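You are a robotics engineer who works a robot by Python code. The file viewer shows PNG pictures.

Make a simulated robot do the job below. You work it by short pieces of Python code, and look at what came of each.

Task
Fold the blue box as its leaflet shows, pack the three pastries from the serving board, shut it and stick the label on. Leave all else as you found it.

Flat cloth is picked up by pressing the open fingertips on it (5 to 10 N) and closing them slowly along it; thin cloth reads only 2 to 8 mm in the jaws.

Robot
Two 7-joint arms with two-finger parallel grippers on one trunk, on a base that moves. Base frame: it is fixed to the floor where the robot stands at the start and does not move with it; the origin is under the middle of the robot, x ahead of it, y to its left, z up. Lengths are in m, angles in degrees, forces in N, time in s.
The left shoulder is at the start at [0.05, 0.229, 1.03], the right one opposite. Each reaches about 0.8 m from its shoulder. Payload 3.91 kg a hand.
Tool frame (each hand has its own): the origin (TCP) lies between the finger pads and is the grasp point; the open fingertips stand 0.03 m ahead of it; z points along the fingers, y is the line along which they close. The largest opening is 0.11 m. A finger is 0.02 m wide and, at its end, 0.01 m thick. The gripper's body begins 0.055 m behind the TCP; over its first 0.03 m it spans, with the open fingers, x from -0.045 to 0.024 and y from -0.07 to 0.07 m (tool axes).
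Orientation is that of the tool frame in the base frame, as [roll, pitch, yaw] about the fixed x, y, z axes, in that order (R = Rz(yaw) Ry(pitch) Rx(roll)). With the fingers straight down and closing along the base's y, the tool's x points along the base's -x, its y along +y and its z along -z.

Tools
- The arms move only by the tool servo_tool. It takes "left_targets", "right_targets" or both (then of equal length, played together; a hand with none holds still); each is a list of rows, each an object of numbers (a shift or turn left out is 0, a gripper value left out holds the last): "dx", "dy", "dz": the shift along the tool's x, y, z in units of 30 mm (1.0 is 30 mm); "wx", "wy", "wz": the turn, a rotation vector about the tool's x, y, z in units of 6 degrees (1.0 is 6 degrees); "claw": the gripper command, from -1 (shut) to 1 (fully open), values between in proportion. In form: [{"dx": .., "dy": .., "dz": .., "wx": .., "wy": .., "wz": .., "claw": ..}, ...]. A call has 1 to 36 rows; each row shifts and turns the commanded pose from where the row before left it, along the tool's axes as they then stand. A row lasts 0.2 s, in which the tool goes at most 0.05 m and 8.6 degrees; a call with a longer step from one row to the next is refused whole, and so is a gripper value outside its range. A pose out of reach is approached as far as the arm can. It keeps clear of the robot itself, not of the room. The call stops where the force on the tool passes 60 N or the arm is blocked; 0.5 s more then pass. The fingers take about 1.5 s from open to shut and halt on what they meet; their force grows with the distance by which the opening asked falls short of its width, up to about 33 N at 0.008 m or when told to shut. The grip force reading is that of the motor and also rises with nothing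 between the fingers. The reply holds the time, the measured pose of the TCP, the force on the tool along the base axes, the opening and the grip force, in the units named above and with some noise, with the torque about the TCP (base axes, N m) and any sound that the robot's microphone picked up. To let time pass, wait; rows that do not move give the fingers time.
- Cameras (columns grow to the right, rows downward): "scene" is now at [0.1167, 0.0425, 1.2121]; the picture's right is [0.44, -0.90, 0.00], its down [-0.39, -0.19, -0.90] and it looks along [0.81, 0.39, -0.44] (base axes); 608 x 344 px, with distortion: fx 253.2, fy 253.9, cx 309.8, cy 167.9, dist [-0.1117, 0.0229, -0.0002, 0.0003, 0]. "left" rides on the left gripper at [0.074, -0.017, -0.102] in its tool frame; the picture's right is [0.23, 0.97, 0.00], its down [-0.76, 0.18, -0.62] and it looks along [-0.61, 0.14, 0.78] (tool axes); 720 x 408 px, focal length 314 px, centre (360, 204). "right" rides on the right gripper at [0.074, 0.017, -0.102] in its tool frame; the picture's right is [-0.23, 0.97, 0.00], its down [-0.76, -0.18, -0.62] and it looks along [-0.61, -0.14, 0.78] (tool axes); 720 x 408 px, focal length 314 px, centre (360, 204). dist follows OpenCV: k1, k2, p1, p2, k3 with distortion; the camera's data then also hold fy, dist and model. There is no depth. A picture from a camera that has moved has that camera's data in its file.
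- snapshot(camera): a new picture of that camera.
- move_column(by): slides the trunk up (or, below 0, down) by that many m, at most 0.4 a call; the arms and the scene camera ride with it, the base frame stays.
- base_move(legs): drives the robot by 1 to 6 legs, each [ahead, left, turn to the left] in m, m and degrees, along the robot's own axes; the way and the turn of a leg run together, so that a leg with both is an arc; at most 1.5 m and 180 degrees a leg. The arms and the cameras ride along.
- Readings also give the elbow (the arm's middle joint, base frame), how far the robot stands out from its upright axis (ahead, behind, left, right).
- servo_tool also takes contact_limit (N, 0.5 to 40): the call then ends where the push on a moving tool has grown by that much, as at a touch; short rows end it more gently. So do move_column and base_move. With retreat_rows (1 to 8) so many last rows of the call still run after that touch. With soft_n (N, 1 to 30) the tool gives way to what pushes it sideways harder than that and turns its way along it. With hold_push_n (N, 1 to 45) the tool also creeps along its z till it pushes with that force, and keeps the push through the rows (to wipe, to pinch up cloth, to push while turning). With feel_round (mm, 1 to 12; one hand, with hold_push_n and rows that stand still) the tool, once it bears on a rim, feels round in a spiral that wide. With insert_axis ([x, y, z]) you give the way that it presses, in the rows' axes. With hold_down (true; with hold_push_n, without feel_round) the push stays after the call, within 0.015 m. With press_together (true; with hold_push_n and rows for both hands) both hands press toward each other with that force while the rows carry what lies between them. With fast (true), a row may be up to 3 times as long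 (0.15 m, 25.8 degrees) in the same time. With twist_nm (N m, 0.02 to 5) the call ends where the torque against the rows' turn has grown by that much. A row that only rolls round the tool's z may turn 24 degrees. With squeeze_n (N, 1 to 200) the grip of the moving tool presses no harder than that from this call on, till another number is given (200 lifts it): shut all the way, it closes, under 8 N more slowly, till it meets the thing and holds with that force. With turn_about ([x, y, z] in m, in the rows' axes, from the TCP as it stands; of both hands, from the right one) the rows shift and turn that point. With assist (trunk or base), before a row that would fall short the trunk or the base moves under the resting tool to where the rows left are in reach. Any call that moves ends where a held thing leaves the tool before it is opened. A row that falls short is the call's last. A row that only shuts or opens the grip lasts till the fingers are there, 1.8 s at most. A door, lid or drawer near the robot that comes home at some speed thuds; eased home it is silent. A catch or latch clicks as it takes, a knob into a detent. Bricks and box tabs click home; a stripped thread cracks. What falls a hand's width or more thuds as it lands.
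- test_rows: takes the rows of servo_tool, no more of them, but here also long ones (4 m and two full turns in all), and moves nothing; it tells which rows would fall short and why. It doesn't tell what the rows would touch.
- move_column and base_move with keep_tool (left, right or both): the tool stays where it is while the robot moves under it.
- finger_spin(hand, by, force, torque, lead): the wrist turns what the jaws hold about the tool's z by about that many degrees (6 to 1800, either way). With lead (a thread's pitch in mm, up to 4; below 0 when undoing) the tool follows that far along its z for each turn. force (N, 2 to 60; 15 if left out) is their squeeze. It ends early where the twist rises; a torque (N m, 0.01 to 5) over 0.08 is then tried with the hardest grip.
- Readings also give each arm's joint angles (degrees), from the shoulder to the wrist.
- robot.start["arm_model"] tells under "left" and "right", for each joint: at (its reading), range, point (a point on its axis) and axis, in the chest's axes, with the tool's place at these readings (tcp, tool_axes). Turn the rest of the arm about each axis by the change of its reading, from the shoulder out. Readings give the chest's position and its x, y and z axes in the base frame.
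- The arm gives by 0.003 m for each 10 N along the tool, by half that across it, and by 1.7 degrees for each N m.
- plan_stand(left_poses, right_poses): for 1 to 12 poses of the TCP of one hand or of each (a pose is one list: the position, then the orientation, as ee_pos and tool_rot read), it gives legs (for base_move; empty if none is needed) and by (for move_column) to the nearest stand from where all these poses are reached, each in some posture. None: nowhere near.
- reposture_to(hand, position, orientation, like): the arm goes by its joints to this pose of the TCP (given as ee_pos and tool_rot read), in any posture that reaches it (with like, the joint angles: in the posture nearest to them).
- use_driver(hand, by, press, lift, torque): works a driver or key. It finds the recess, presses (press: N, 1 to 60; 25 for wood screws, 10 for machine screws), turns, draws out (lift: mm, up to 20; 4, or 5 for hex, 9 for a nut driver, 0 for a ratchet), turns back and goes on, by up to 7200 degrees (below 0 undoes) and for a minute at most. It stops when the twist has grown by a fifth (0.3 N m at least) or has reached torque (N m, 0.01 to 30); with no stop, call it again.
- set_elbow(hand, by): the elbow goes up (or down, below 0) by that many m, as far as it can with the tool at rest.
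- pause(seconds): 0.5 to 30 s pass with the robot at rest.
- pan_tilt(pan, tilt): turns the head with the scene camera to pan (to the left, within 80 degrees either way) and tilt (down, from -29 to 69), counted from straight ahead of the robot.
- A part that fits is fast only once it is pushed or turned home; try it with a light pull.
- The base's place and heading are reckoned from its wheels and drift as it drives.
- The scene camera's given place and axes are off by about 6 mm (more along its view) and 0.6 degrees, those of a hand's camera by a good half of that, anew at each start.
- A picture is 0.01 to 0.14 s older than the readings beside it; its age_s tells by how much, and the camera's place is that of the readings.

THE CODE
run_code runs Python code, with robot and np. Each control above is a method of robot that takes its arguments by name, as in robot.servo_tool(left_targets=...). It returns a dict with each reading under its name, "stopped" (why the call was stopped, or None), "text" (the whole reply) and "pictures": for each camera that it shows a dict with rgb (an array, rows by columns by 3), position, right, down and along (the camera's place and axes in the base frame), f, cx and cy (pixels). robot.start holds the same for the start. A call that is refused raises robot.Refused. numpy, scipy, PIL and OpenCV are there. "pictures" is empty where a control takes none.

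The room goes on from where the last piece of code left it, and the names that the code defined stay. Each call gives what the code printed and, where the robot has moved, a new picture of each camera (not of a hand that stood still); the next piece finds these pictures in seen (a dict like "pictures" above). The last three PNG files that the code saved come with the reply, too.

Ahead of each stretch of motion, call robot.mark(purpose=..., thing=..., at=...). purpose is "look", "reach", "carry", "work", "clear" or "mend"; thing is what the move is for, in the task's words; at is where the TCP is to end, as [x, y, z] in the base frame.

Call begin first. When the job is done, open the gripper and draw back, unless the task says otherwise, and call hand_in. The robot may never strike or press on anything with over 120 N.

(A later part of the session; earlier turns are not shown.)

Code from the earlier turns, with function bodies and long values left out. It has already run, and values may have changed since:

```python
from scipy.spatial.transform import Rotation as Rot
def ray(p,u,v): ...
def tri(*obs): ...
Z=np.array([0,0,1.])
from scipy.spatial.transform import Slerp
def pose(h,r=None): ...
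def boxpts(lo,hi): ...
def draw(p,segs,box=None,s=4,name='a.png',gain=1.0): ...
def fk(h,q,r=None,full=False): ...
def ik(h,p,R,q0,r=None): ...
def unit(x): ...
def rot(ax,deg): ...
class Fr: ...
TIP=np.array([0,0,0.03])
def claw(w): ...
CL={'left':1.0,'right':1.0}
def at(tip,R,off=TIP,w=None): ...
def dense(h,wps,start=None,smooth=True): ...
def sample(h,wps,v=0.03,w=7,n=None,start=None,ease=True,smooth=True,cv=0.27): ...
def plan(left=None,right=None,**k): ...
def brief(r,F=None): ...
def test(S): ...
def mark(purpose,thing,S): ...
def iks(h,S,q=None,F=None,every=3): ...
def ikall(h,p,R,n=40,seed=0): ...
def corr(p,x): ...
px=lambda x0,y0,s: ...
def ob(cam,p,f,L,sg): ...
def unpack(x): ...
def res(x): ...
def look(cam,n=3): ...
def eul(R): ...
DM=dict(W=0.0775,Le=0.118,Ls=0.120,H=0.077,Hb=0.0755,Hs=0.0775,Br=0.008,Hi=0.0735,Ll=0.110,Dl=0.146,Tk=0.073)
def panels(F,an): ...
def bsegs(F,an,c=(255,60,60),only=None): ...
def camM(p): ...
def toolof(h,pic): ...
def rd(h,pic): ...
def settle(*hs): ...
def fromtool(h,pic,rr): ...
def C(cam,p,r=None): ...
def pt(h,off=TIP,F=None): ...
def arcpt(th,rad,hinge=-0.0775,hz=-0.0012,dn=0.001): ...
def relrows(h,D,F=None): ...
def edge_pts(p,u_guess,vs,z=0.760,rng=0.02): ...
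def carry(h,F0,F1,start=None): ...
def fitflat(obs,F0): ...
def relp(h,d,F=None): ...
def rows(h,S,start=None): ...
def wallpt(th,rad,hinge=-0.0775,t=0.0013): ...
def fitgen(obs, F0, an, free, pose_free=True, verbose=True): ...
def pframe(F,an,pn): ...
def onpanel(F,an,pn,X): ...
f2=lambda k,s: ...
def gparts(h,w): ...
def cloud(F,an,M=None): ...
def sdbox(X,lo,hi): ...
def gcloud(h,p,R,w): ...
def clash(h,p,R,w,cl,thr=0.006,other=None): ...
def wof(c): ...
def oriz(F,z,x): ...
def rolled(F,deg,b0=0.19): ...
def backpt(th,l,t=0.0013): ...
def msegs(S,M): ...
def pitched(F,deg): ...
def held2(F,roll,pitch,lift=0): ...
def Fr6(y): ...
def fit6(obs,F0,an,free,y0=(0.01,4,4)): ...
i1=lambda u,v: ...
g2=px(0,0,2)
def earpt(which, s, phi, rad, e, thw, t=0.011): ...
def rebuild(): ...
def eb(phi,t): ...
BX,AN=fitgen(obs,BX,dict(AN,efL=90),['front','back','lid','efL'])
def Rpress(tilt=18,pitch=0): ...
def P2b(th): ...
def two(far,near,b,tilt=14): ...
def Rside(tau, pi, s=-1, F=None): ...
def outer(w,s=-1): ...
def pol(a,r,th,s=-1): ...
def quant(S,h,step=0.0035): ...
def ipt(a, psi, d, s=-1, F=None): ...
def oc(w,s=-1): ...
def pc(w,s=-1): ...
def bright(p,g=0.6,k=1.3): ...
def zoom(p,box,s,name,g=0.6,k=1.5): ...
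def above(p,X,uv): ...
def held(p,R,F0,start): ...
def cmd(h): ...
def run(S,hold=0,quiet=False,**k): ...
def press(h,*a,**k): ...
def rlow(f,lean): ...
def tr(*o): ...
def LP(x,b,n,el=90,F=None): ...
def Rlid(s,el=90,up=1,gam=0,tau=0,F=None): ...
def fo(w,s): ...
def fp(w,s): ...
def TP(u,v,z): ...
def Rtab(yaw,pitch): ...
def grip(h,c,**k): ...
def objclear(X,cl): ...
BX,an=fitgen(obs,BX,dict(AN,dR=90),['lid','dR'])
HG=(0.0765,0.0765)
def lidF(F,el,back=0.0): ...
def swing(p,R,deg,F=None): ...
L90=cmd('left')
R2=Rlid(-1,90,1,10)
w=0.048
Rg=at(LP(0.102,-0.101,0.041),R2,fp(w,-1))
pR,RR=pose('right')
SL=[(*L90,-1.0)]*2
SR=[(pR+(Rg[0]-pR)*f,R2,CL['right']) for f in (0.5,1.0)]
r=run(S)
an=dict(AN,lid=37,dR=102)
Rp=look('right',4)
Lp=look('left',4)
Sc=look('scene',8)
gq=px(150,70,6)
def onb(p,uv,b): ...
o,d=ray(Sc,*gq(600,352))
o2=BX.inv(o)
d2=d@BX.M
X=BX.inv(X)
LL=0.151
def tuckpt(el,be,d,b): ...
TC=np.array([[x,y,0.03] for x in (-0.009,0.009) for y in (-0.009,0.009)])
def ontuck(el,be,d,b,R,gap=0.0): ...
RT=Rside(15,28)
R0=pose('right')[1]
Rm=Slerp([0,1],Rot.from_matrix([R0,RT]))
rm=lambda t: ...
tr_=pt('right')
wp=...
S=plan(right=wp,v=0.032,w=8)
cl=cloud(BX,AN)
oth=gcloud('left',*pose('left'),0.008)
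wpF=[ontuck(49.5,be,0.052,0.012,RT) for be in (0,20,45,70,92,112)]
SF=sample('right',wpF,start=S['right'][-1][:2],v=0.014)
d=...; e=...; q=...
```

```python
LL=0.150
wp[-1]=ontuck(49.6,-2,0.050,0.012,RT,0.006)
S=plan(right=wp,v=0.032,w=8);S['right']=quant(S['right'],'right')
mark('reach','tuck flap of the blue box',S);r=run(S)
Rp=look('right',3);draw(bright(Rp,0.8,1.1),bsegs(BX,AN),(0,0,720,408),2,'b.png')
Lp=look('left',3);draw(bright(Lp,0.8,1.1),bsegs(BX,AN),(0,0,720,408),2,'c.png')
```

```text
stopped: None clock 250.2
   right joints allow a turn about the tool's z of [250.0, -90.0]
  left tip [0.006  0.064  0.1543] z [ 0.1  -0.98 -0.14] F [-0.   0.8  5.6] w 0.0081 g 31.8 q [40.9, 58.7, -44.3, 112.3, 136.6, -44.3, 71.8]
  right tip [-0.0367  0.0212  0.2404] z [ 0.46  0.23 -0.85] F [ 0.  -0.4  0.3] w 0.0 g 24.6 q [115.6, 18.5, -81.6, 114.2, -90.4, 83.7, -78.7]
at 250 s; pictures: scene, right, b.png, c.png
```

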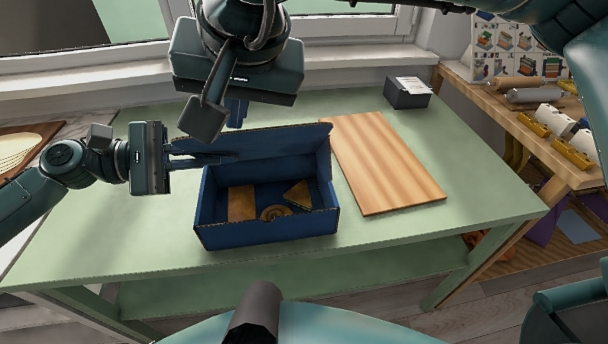

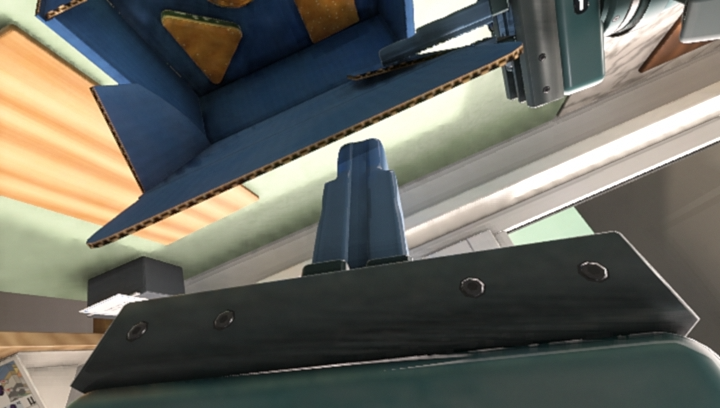

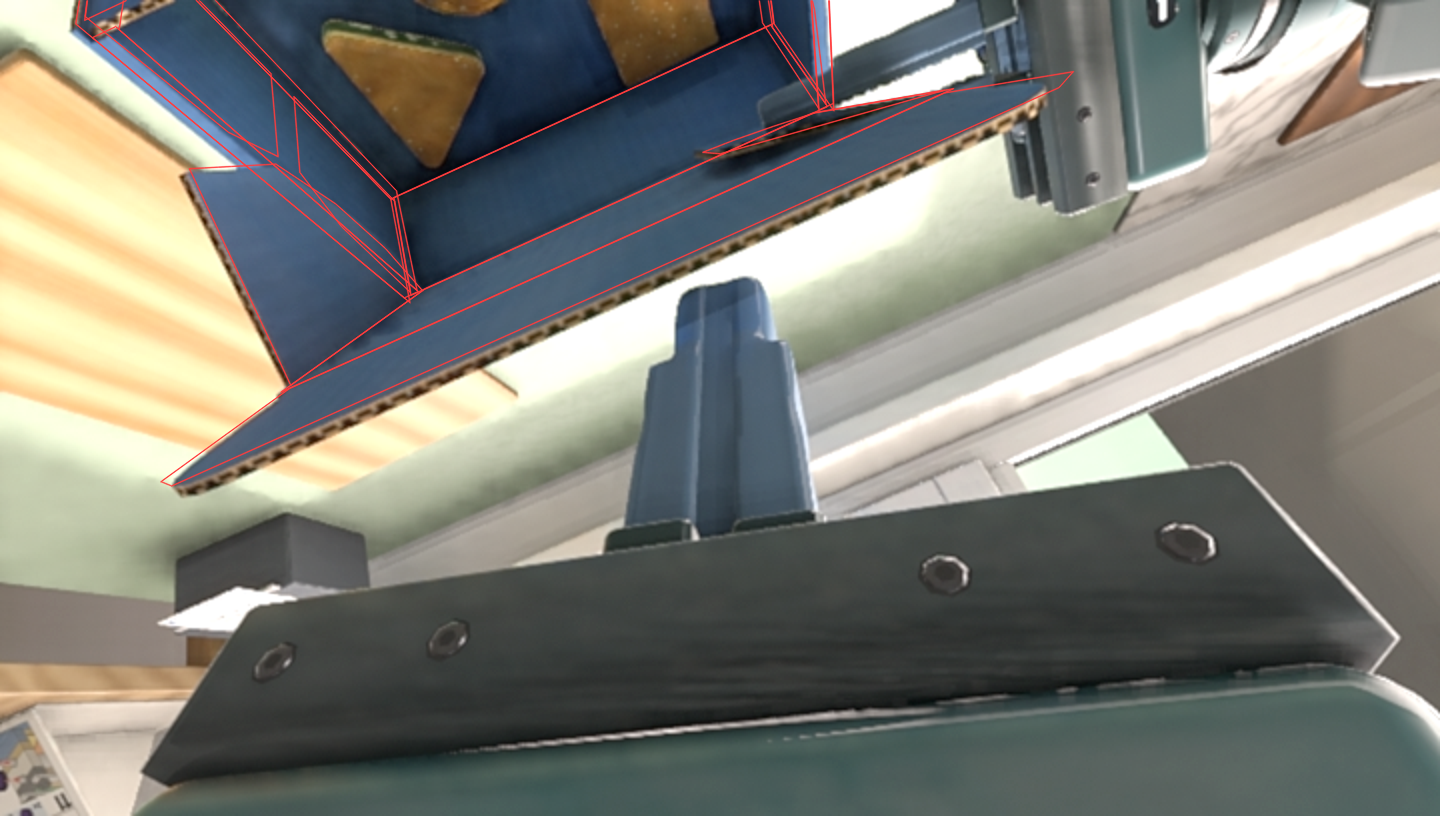

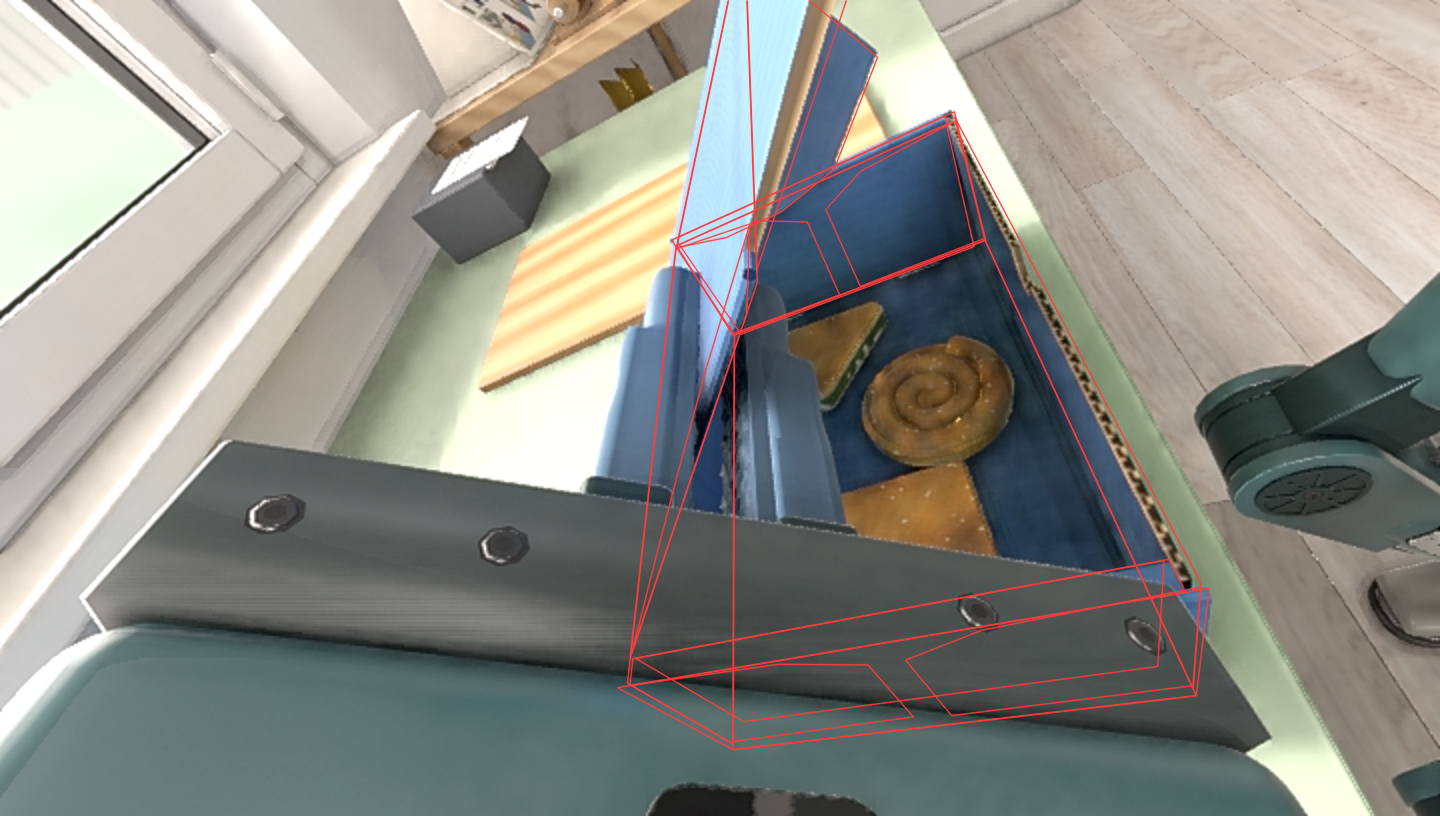

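```python
wpF=[ontuck(49.6,be,d,0.012,RT) for be,d in ((5,0.05),(25,0.05),(48,0.051),(72,0.051),(93,0.047),(112,0.047))]
S=plan(right=wpF,v=0.014);mark('work','tuck flap of the blue box',S);r=run(S);print(r['left_torque'],r['right_torque'])
an=dict(AN,tuck=112)
Rp=look('right',3);draw(bright(Rp,0.8,1.1),bsegs(BX,an),(0,0,720,408),2,'b.png')
Lp=look('left',3);draw(bright(Lp,0.8,1.1),bsegs(BX,an),(0,0,720,408),2,'c.png')
Sc=look('scene',6);draw(bright(Sc),bsegs(BX,an),(150,70,390,270),6,'a.png')
```

```text
stopped: None clock 252.5
   right joints allow a turn about the tool's z of [250.0, -100.0]
  left tip [0.0058 0.0629 0.1518] z [ 0.1  -0.98 -0.15] F [ 2.   0.8 -2. ] w 0.0082 g 33.0 q [41.0, 58.6, -44.4, 111.9, 136.3, -44.7, 71.5]
  right tip [-0.0509  0.0217  0.1505] z [ 0.48  0.23 -0.85] F [-2.4 -0.8  5.8] w 0.0 g 24.5 q [108.4, 17.6, -90.3, 123.8, -104.2, 79.3, -68.0]
[0.03, -0.37, -0.05] [-0.06, -0.06, 0.0]
at 252 s; pictures: scene, right, b.png, c.png, a.png
```

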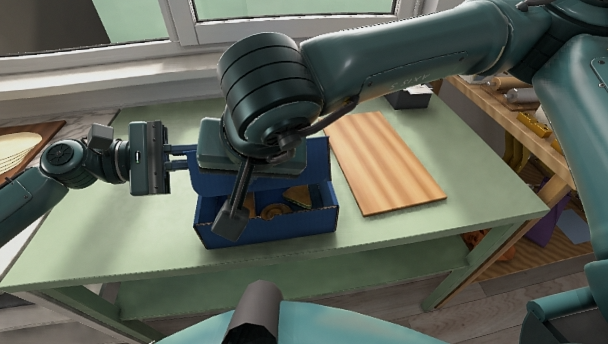

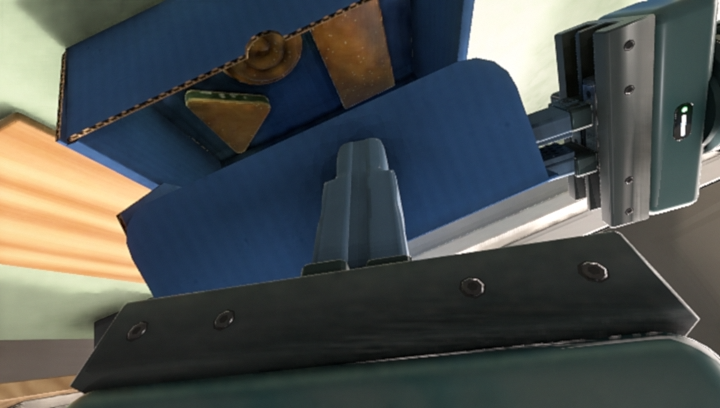

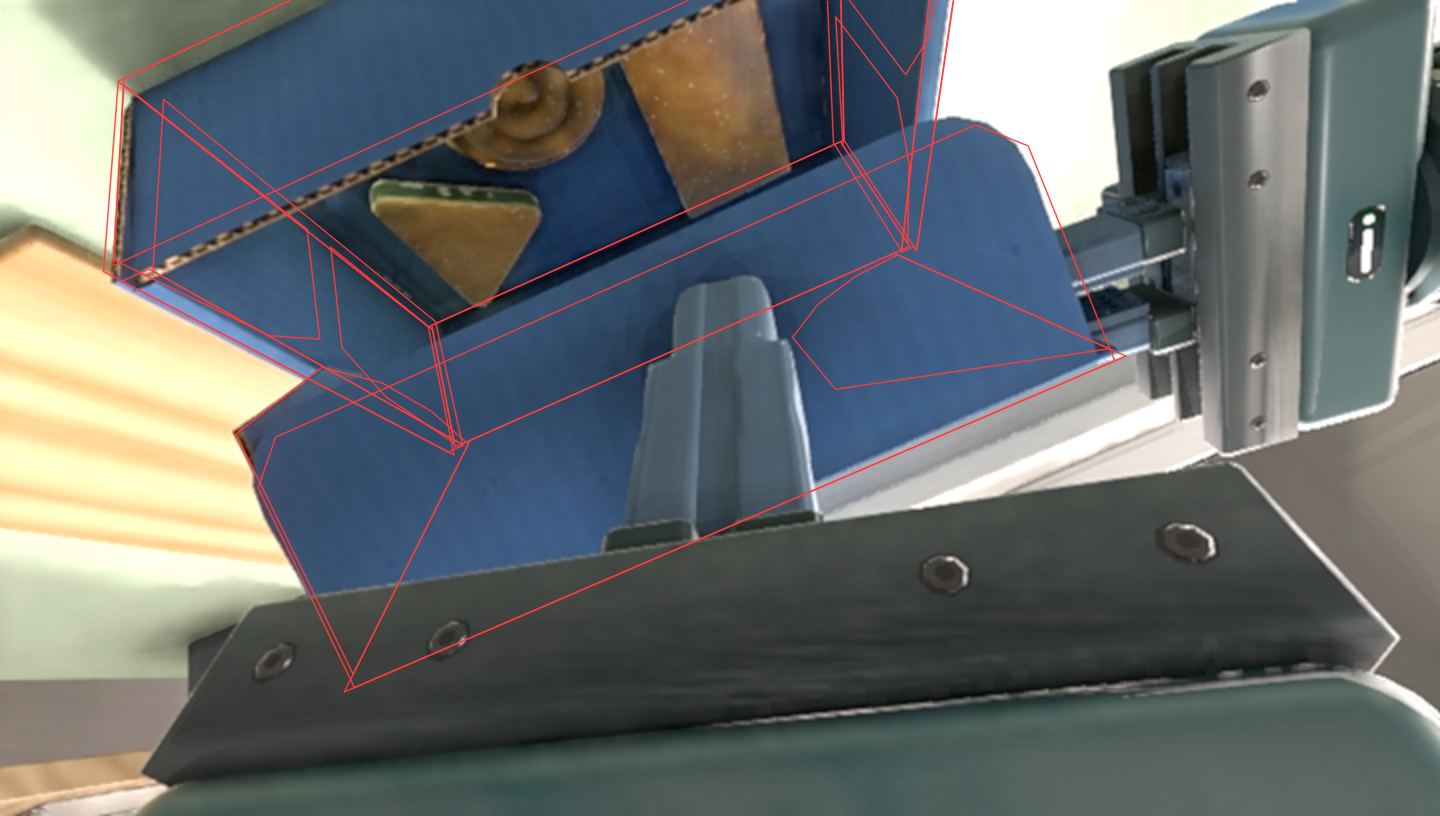

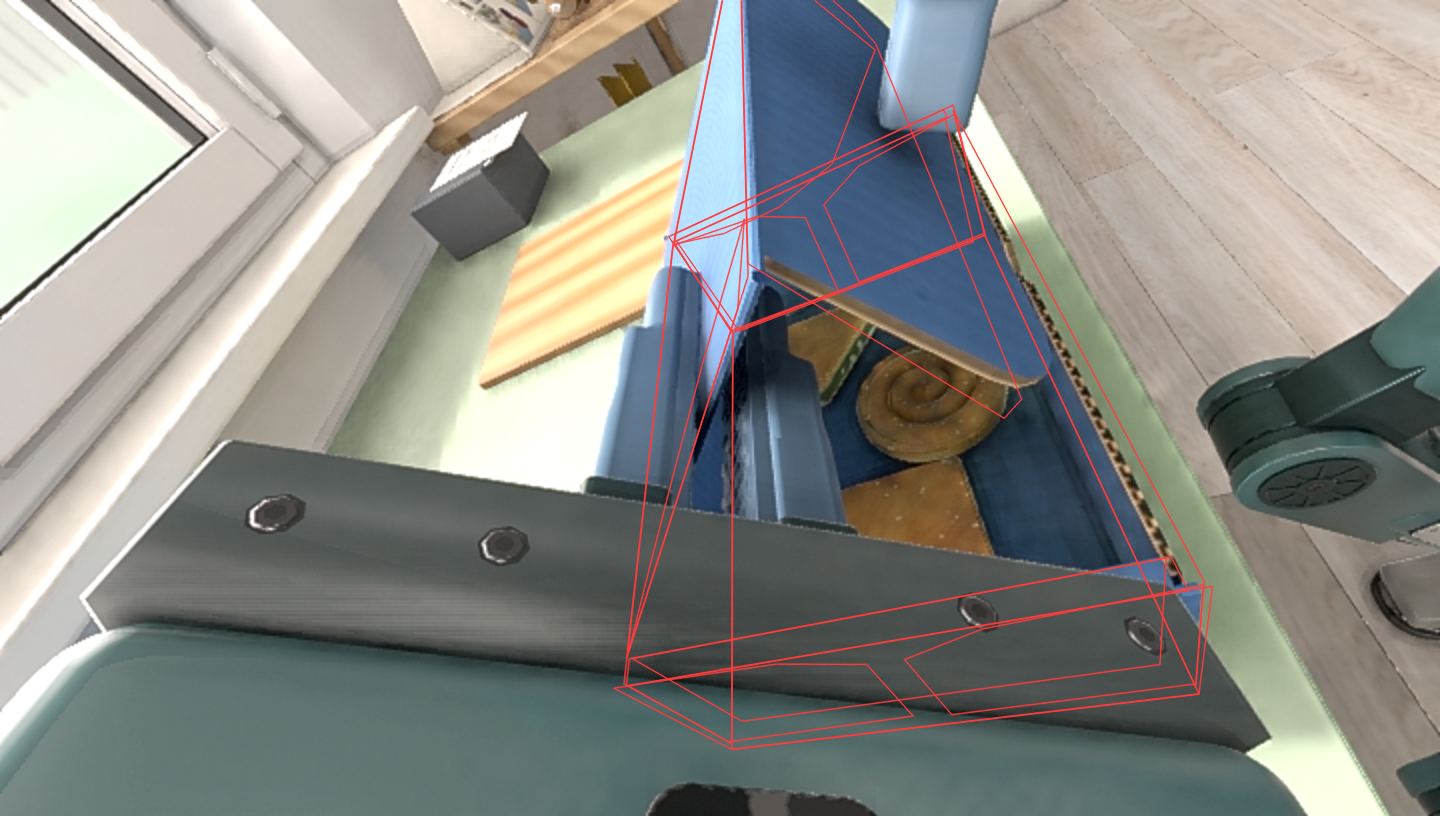

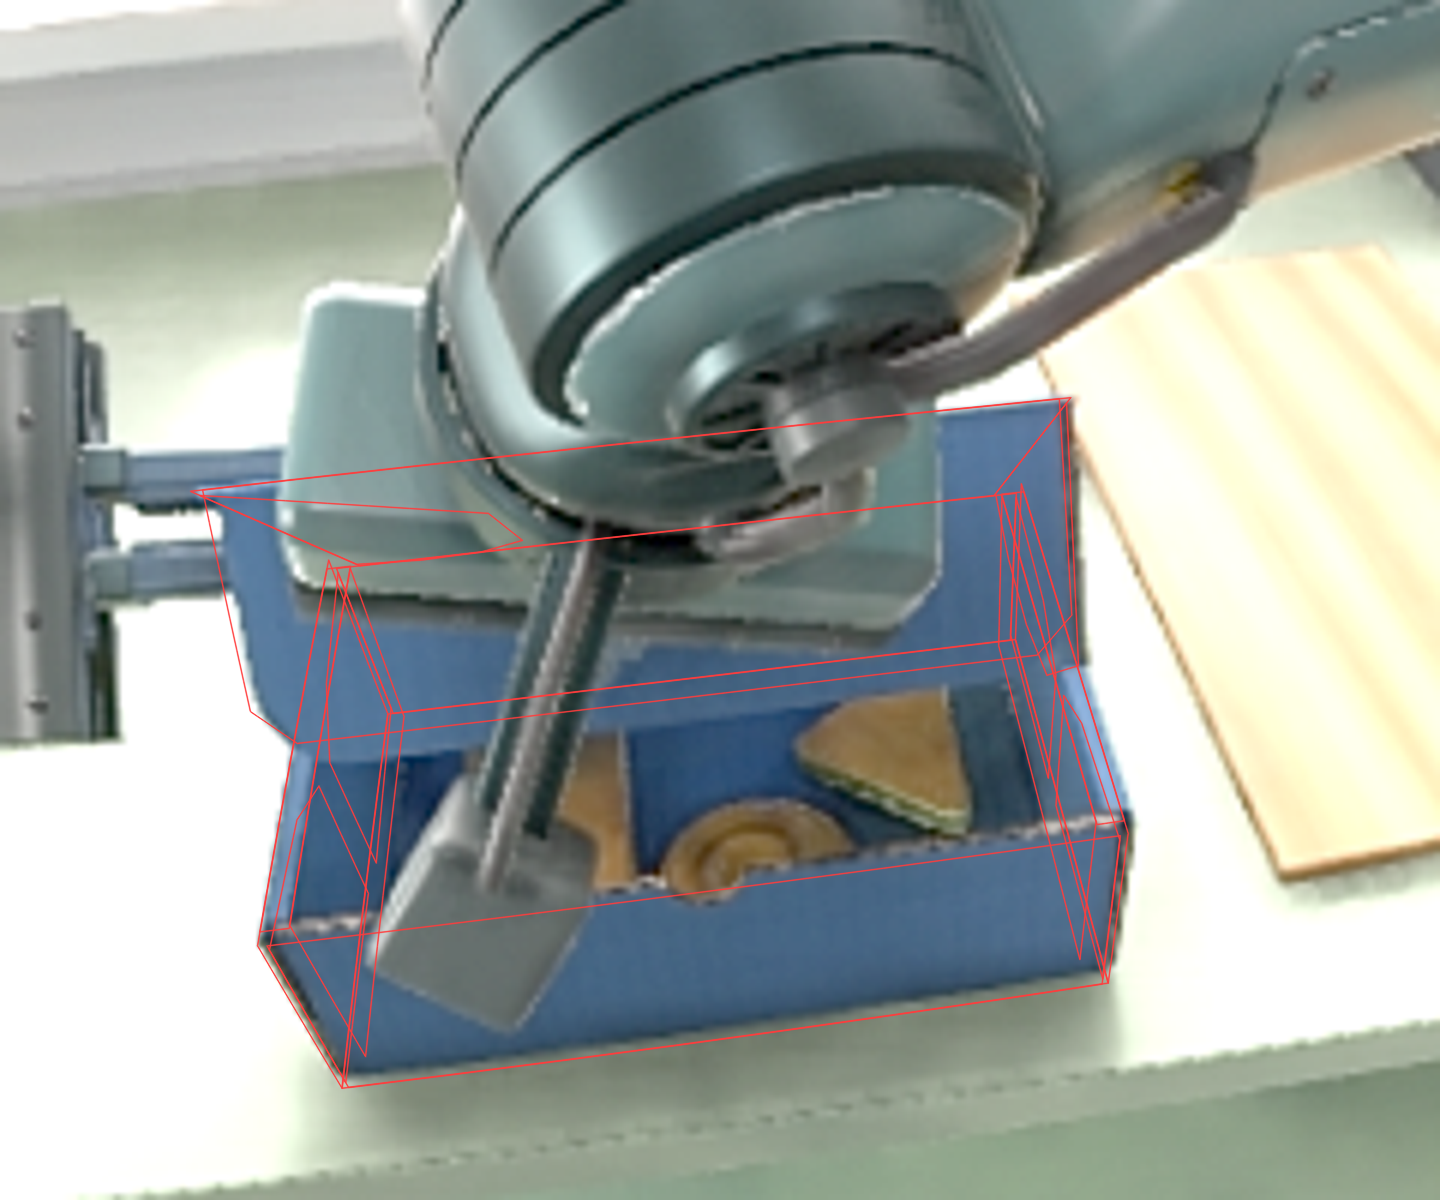

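```python
def plane_line(p,uv,fun):
    return fun
pts=[(Rp,None,(-0.0775,-0.1214,0.078),g2(115,282)),(Rp,None,(-0.0789,-0.1195,-0.0025),g2(130,97)),(Sc,None,(-0.0789,0.1195,-0.0025),gq(345,1078)),(Sc,None,(-0.0789,-0.1195,-0.0025),gq(1110,970)),
(Sc,None,(-0.0775,0.1214,0.078),gq(260,935)),(Sc,None,(-0.0775,-0.1214,0.078),gq(1135,818)),(Lp,None,(-0.0765,0.117,0.078),g2(1180,578))]
F6,_=fit6(pts,BX,AN,[],y0=(0,0,0));F2,_=fitgen(pts,BX,AN,[])
X,e=tri((Lp,*g2(757,277)),(Sc,*gq(200,500)));X=F2.inv(X);print('lid corner',X,e,np.hypot(X[0]-HG[0],X[2]-HG[1]),np.degrees(np.arctan2(X[2]-HG[1],HG[0]-X[0])))
def edge_from(views,F):
    # a line parallel to b seen in several pictures -> (a,h)
    A_=[];B_=[]
    for p,uv in views:
        o,d=ray(p,*uv);o=F.inv(o);d=d@F.M;n=np.array([-d[2],d[0]]);n/=np.linalg.norm(n);A_.append(n);B_.append(n@o[[0,2]])
    s=np.linalg.lstsq(np.array(A_),np.array(B_),rcond=None)[0];return s,(np.array(A_)@s-B_)*1000
E,res=edge_from([(Rp,g2(400,346)),(Rp,g2(860,147)),(Sc,gq(700,722)),(Sc,gq(420,757)),(Lp,g2(1035,345)),(Lp,g2(962,190))],F2);print('tuck edge',E,res)
print('radius',np.hypot(E[0]-HG[0],E[1]-HG[1]),'length',np.hypot(E[0]-X[0],E[1]-X[2]),'dir',np.degrees(np.arctan2(E[1]-X[2],X[0]-E[0])))
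Wt,res=edge_from([(Rp,g2(300,205)),(Rp,g2(680,28)),(Sc,gq(900,848)),(Lp,g2(1100,420))],F2);print('front wall top',Wt,res)
```

```text
[0.6951 0.4746 0.5597 0.0021 1.7913 0.7047] {} rms 0.89
[0.6934 0.4756 0.8837] {} rms 1.42
lid corner [-0.0255  0.1087  0.1872] [0.00026088602051602583, 0.00026088602051616797] 0.15056432203623038 47.34634640984324
tuck edge [-0.0635  0.1257] [ 1.3209 -0.9753 -0.1331 -0.2317 -0.182   0.2139]
radius 0.14839890597934316 length 0.07234329970420261 dir -58.31540758122328
front wall top [-0.0767  0.0785] [-0.0268 -0.3644  0.3847  0.0095]
at 252 s; pictures: none, as the robot has not moved
```

```python
BX=F2;DM['Tk']=0.072
pR,RR=pose('right');X,et,nt=tuckpt(47.3,105.6,0,0);c=TC[np.argmax((TC@RR.T)@nt)];Cc=pR+RR@c;print('d',(Cc-X)@et,'gap',-(Cc-X)@nt,c,BX.inv(Cc),'cmd-meas',BX.inv(cmd('right')[0])-BX.inv(pR),BX.inv(cmd('left')[0])-BX.inv(pose('left')[0]))
L47=cmd('left')
def rstep(el,be,d): return ontuck(el,be,d,0.012,RT,-0.0015)
SL=[];SR=[]
for dd,be,d in ((1.5,107.5,0.046),(4.5,110,0.045),(8,112,0.044),(11.5,113,0.042),(14,113,0.041),(15,113,0.041)):
    SL.append((*swing(*L47,dd),-1.0));p,R,_=rstep(48.2-dd,be,d);SR.append((p,R,-1.0));print(BX.inv(p+R@TIP).round(4))
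print(BX.inv(cmd('right')[0]+cmd('right')[1]@TIP))
```

```text
d 0.040933383086872485 gap 0.0008816858835475552 [-0.009 -0.009  0.03 ] [-0.0475  0.0127  0.1524] cmd-meas [-0.0005  0.0001 -0.0024] [-0.0002 -0.0003  0.0009]
[-0.0566  0.0219  0.1437]
[-0.0578  0.0219  0.1371]
[-0.0596  0.0219  0.1297]
[-0.0615  0.0219  0.1236]
[-0.0633  0.0219  0.1188]
[-0.064   0.0219  0.1165]
[-0.0561  0.0227  0.148 ]
at 252 s; pictures: none, as the robot has not moved
```

```python
S={'left':SL,'right':SR};mark('work','lid of the blue box (tuck flap inside)',S);r=run(S);print(r['left_torque'])
an=dict(AN,lid=89-33,tuck=113)
Rp=look('right',3);draw(bright(Rp,0.8,1.1),bsegs(BX,an),(0,0,720,408),2,'b.png')
Lp=look('left',3);draw(bright(Lp,0.8,1.1),bsegs(BX,an),(0,0,720,408),2,'c.png')
Sc=look('scene',6);draw(bright(Sc),bsegs(BX,an),(150,70,390,270),6,'a.png')
```

```text
stopped: None clock 254.1
   left joints allow a turn about the tool's z of [240.0, -140.0]
   right joints allow a turn about the tool's z of [250.0, -110.0]
  left tip [-0.0127  0.0643  0.1329] z [ 0.13 -0.98 -0.11] F [1.5 0.7 3.5] w 0.008 g 31.9 q [30.8, 59.2, -39.1, 116.1, 134.9, -40.3, 53.7]
  right tip [-0.0652  0.0207  0.117 ] z [ 0.47  0.23 -0.85] F [-3.6  0.4  0.4] w 0.0 g 25.1 q [105.9, 17.1, -94.3, 126.7, -109.1, 77.6, -64.1]
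[0.0, -0.23, 0.2]
at 254 s; pictures: scene, right, left, b.png, c.png, a.png
```

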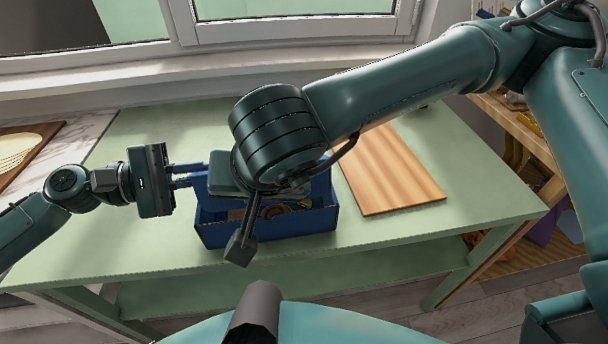

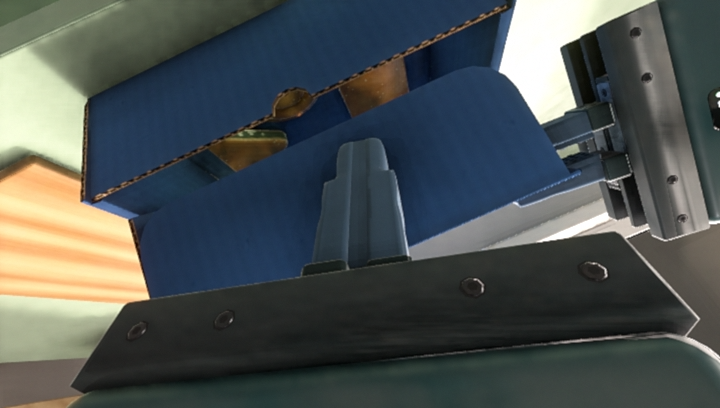

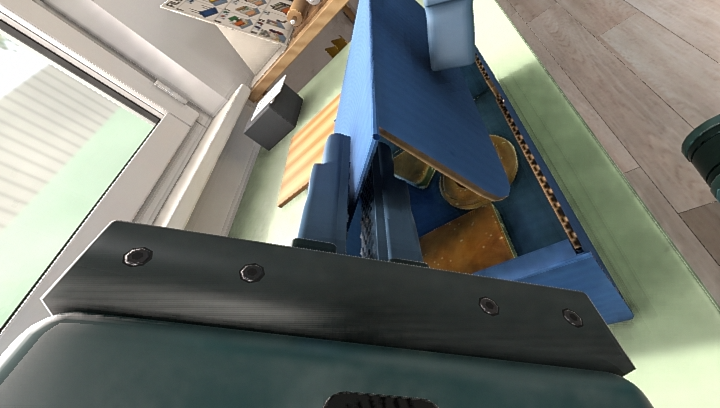

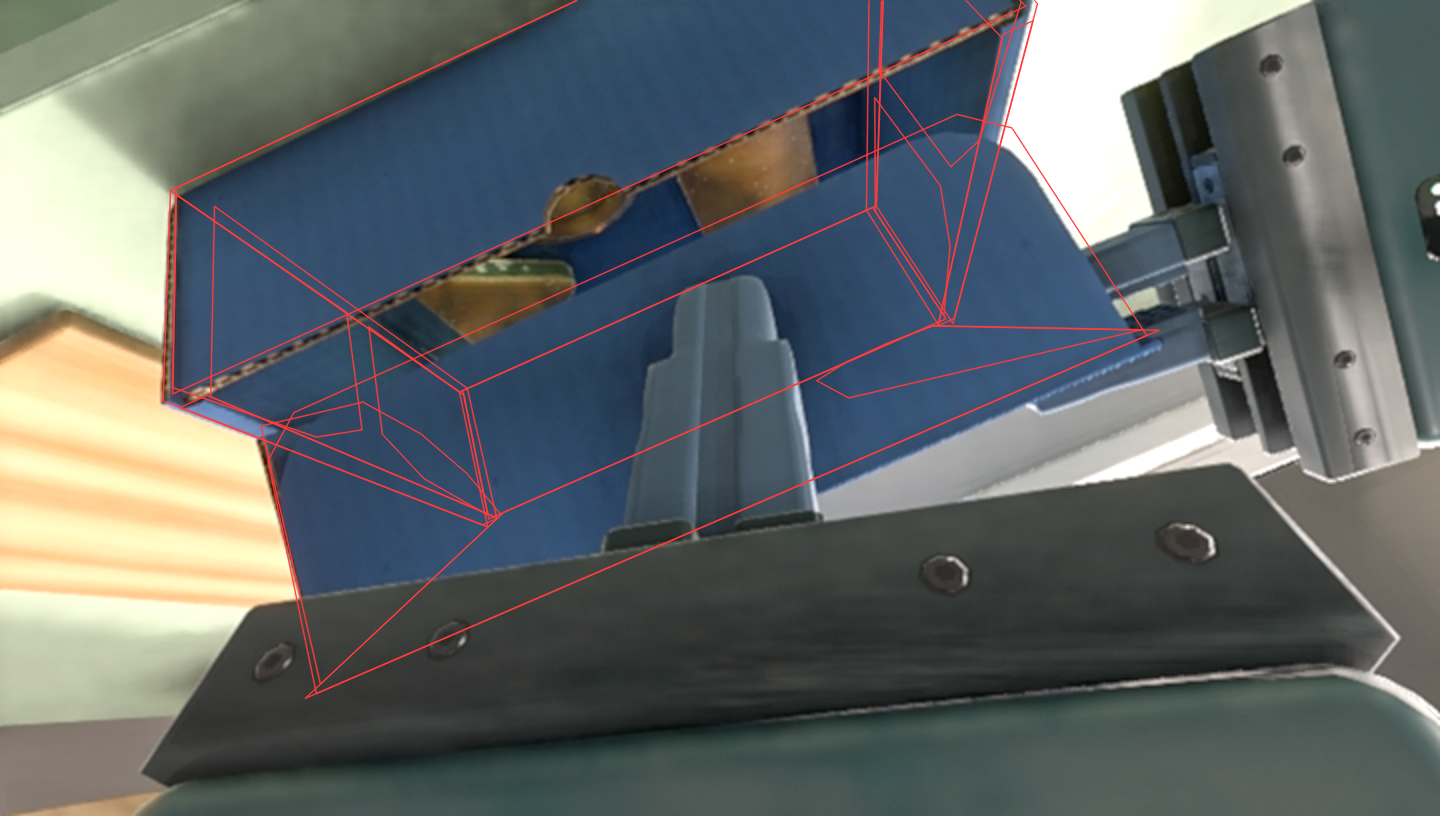

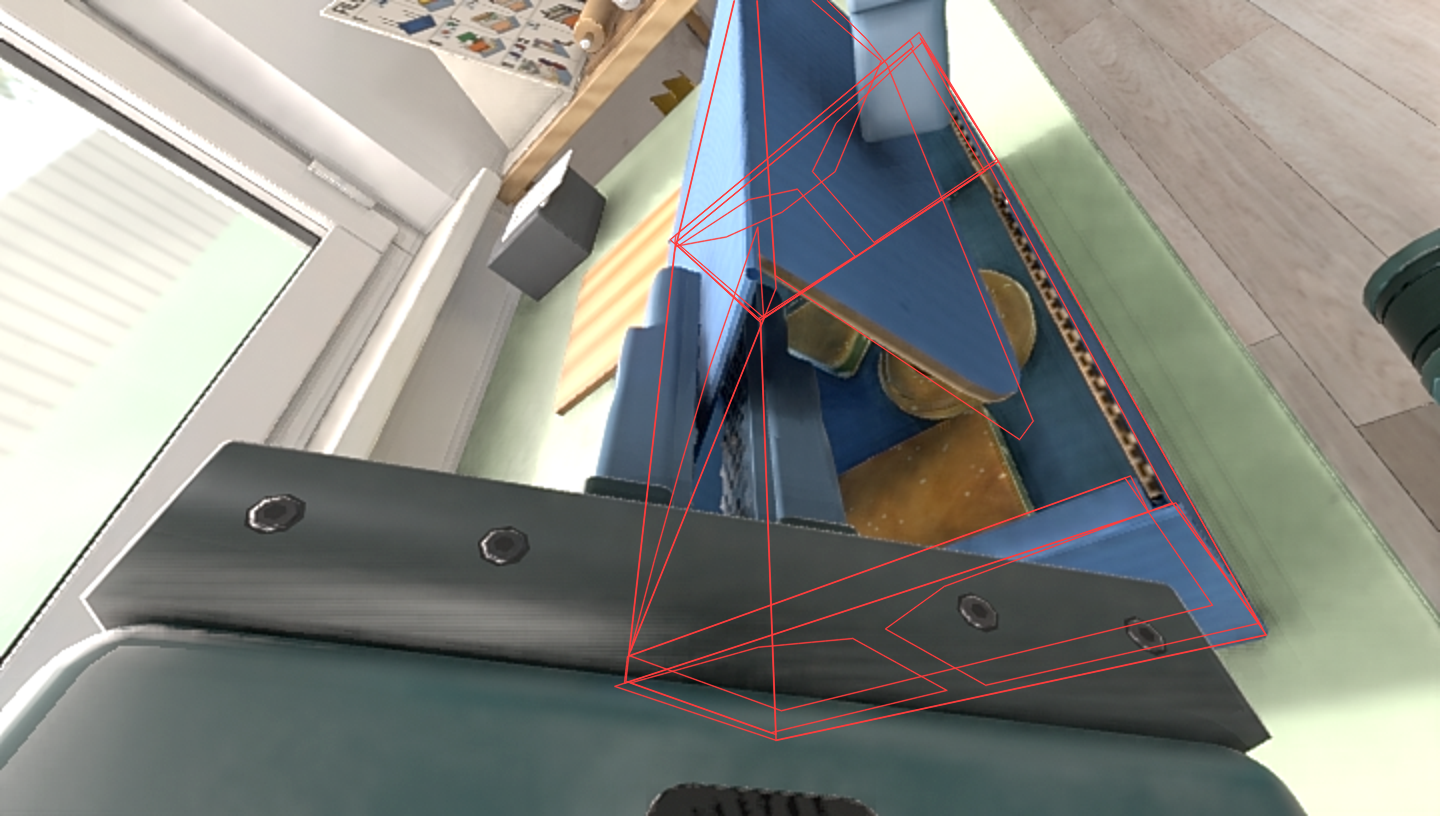

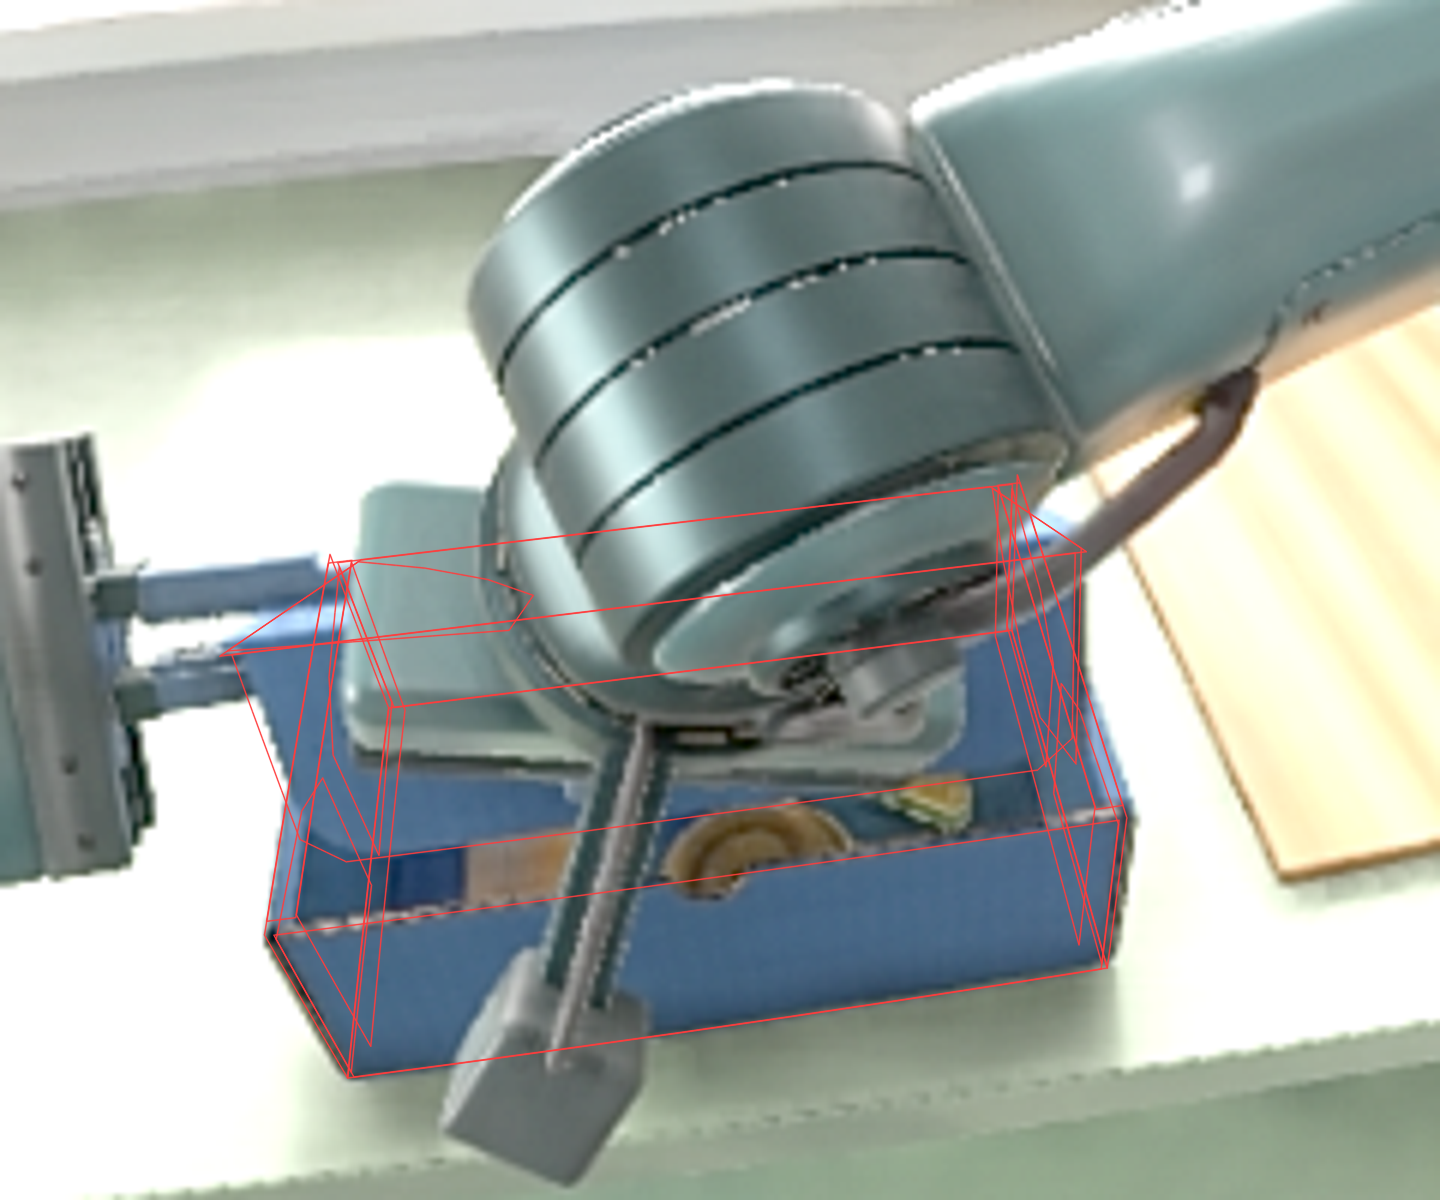

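```python
print(TIP)
print(AN)
print(DM)
for h in ['left','right']:
    print(h, pose(h))
    print(cmd(h))
```

```text
[0.   0.   0.03]
{'front': 90.5, 'back': 91, 'lid': 39.5, 'dR': 91, 'ebR': 90, 'efR': 90, 'efL': 90, 'sL': 90, 'ebL': 91, 'sR': 90, 'iR': 180, 'iL': 180, 'dL': 173}
{'W': 0.0775, 'Le': 0.118, 'Ls': 0.12, 'H': 0.077, 'Hb': 0.0755, 'Hs': 0.0785, 'Br': 0.008, 'Hi': 0.0735, 'Ll': 0.11, 'Dl': 0.15, 'Tk': 0.072}
left (array([0.8134, 0.344 , 0.8988]), array([[-0.8316, -0.5352, -0.1482],
       [ 0.0611,  0.1771, -0.9823],
       [ 0.5519, -0.826 , -0.1146]]))
(array([0.8105, 0.3435, 0.8968]), array([[-0.8247, -0.5425, -0.1596],
       [ 0.0665,  0.1872, -0.9801],
       [ 0.5616, -0.8189, -0.1183]]))
right (array([0.7309, 0.2849, 0.9051]), array([[-0.8128,  0.2748,  0.5137],
       [ 0.367 ,  0.9263,  0.0852],
       [-0.4524,  0.2578, -0.8537]]))
(array([0.7323, 0.2858, 0.9046]), array([[-0.8099,  0.2798,  0.5155],
       [ 0.372 ,  0.9245,  0.0828],
       [-0.4535,  0.2588, -0.8529]]))
at 254 s; pictures: none, as the robot has not moved
```

```python
ps=look('scene'); pl=look('left'); pr=look('right')
from PIL import Image
def sv(p,name,s=2):
    im=Image.fromarray(np.clip(p['rgb'],0,255).astype(np.uint8))
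    im=im.resize((im.width*s,im.height*s),Image.LANCZOS); im.save(name)
sv(ps,'s.png',2); sv(pl,'l.png',2); sv(pr,'r.png',2)
print(ps.keys())
import dis
print(rstep(33.2,113,0.041))
print(swing(*L47,15))
```

```text
dict_keys(['position', 'right', 'down', 'along', 'f', 'cx', 'cy', 'fy', 'dist', 'model', 'age_s', 'rgb'])
(array([0.7323, 0.2858, 0.9046]), array([[-0.8099,  0.2798,  0.5155],
       [ 0.372 ,  0.9245,  0.0828],
       [-0.4535,  0.2588, -0.8529]]), 0.0)
(array([0.8105, 0.3435, 0.8968]), array([[-0.8247, -0.5425, -0.1596],
       [ 0.0665,  0.1872, -0.9801],
       [ 0.5616, -0.8189, -0.1183]]))
at 254 s; pictures: s.png, l.png, r.png
```

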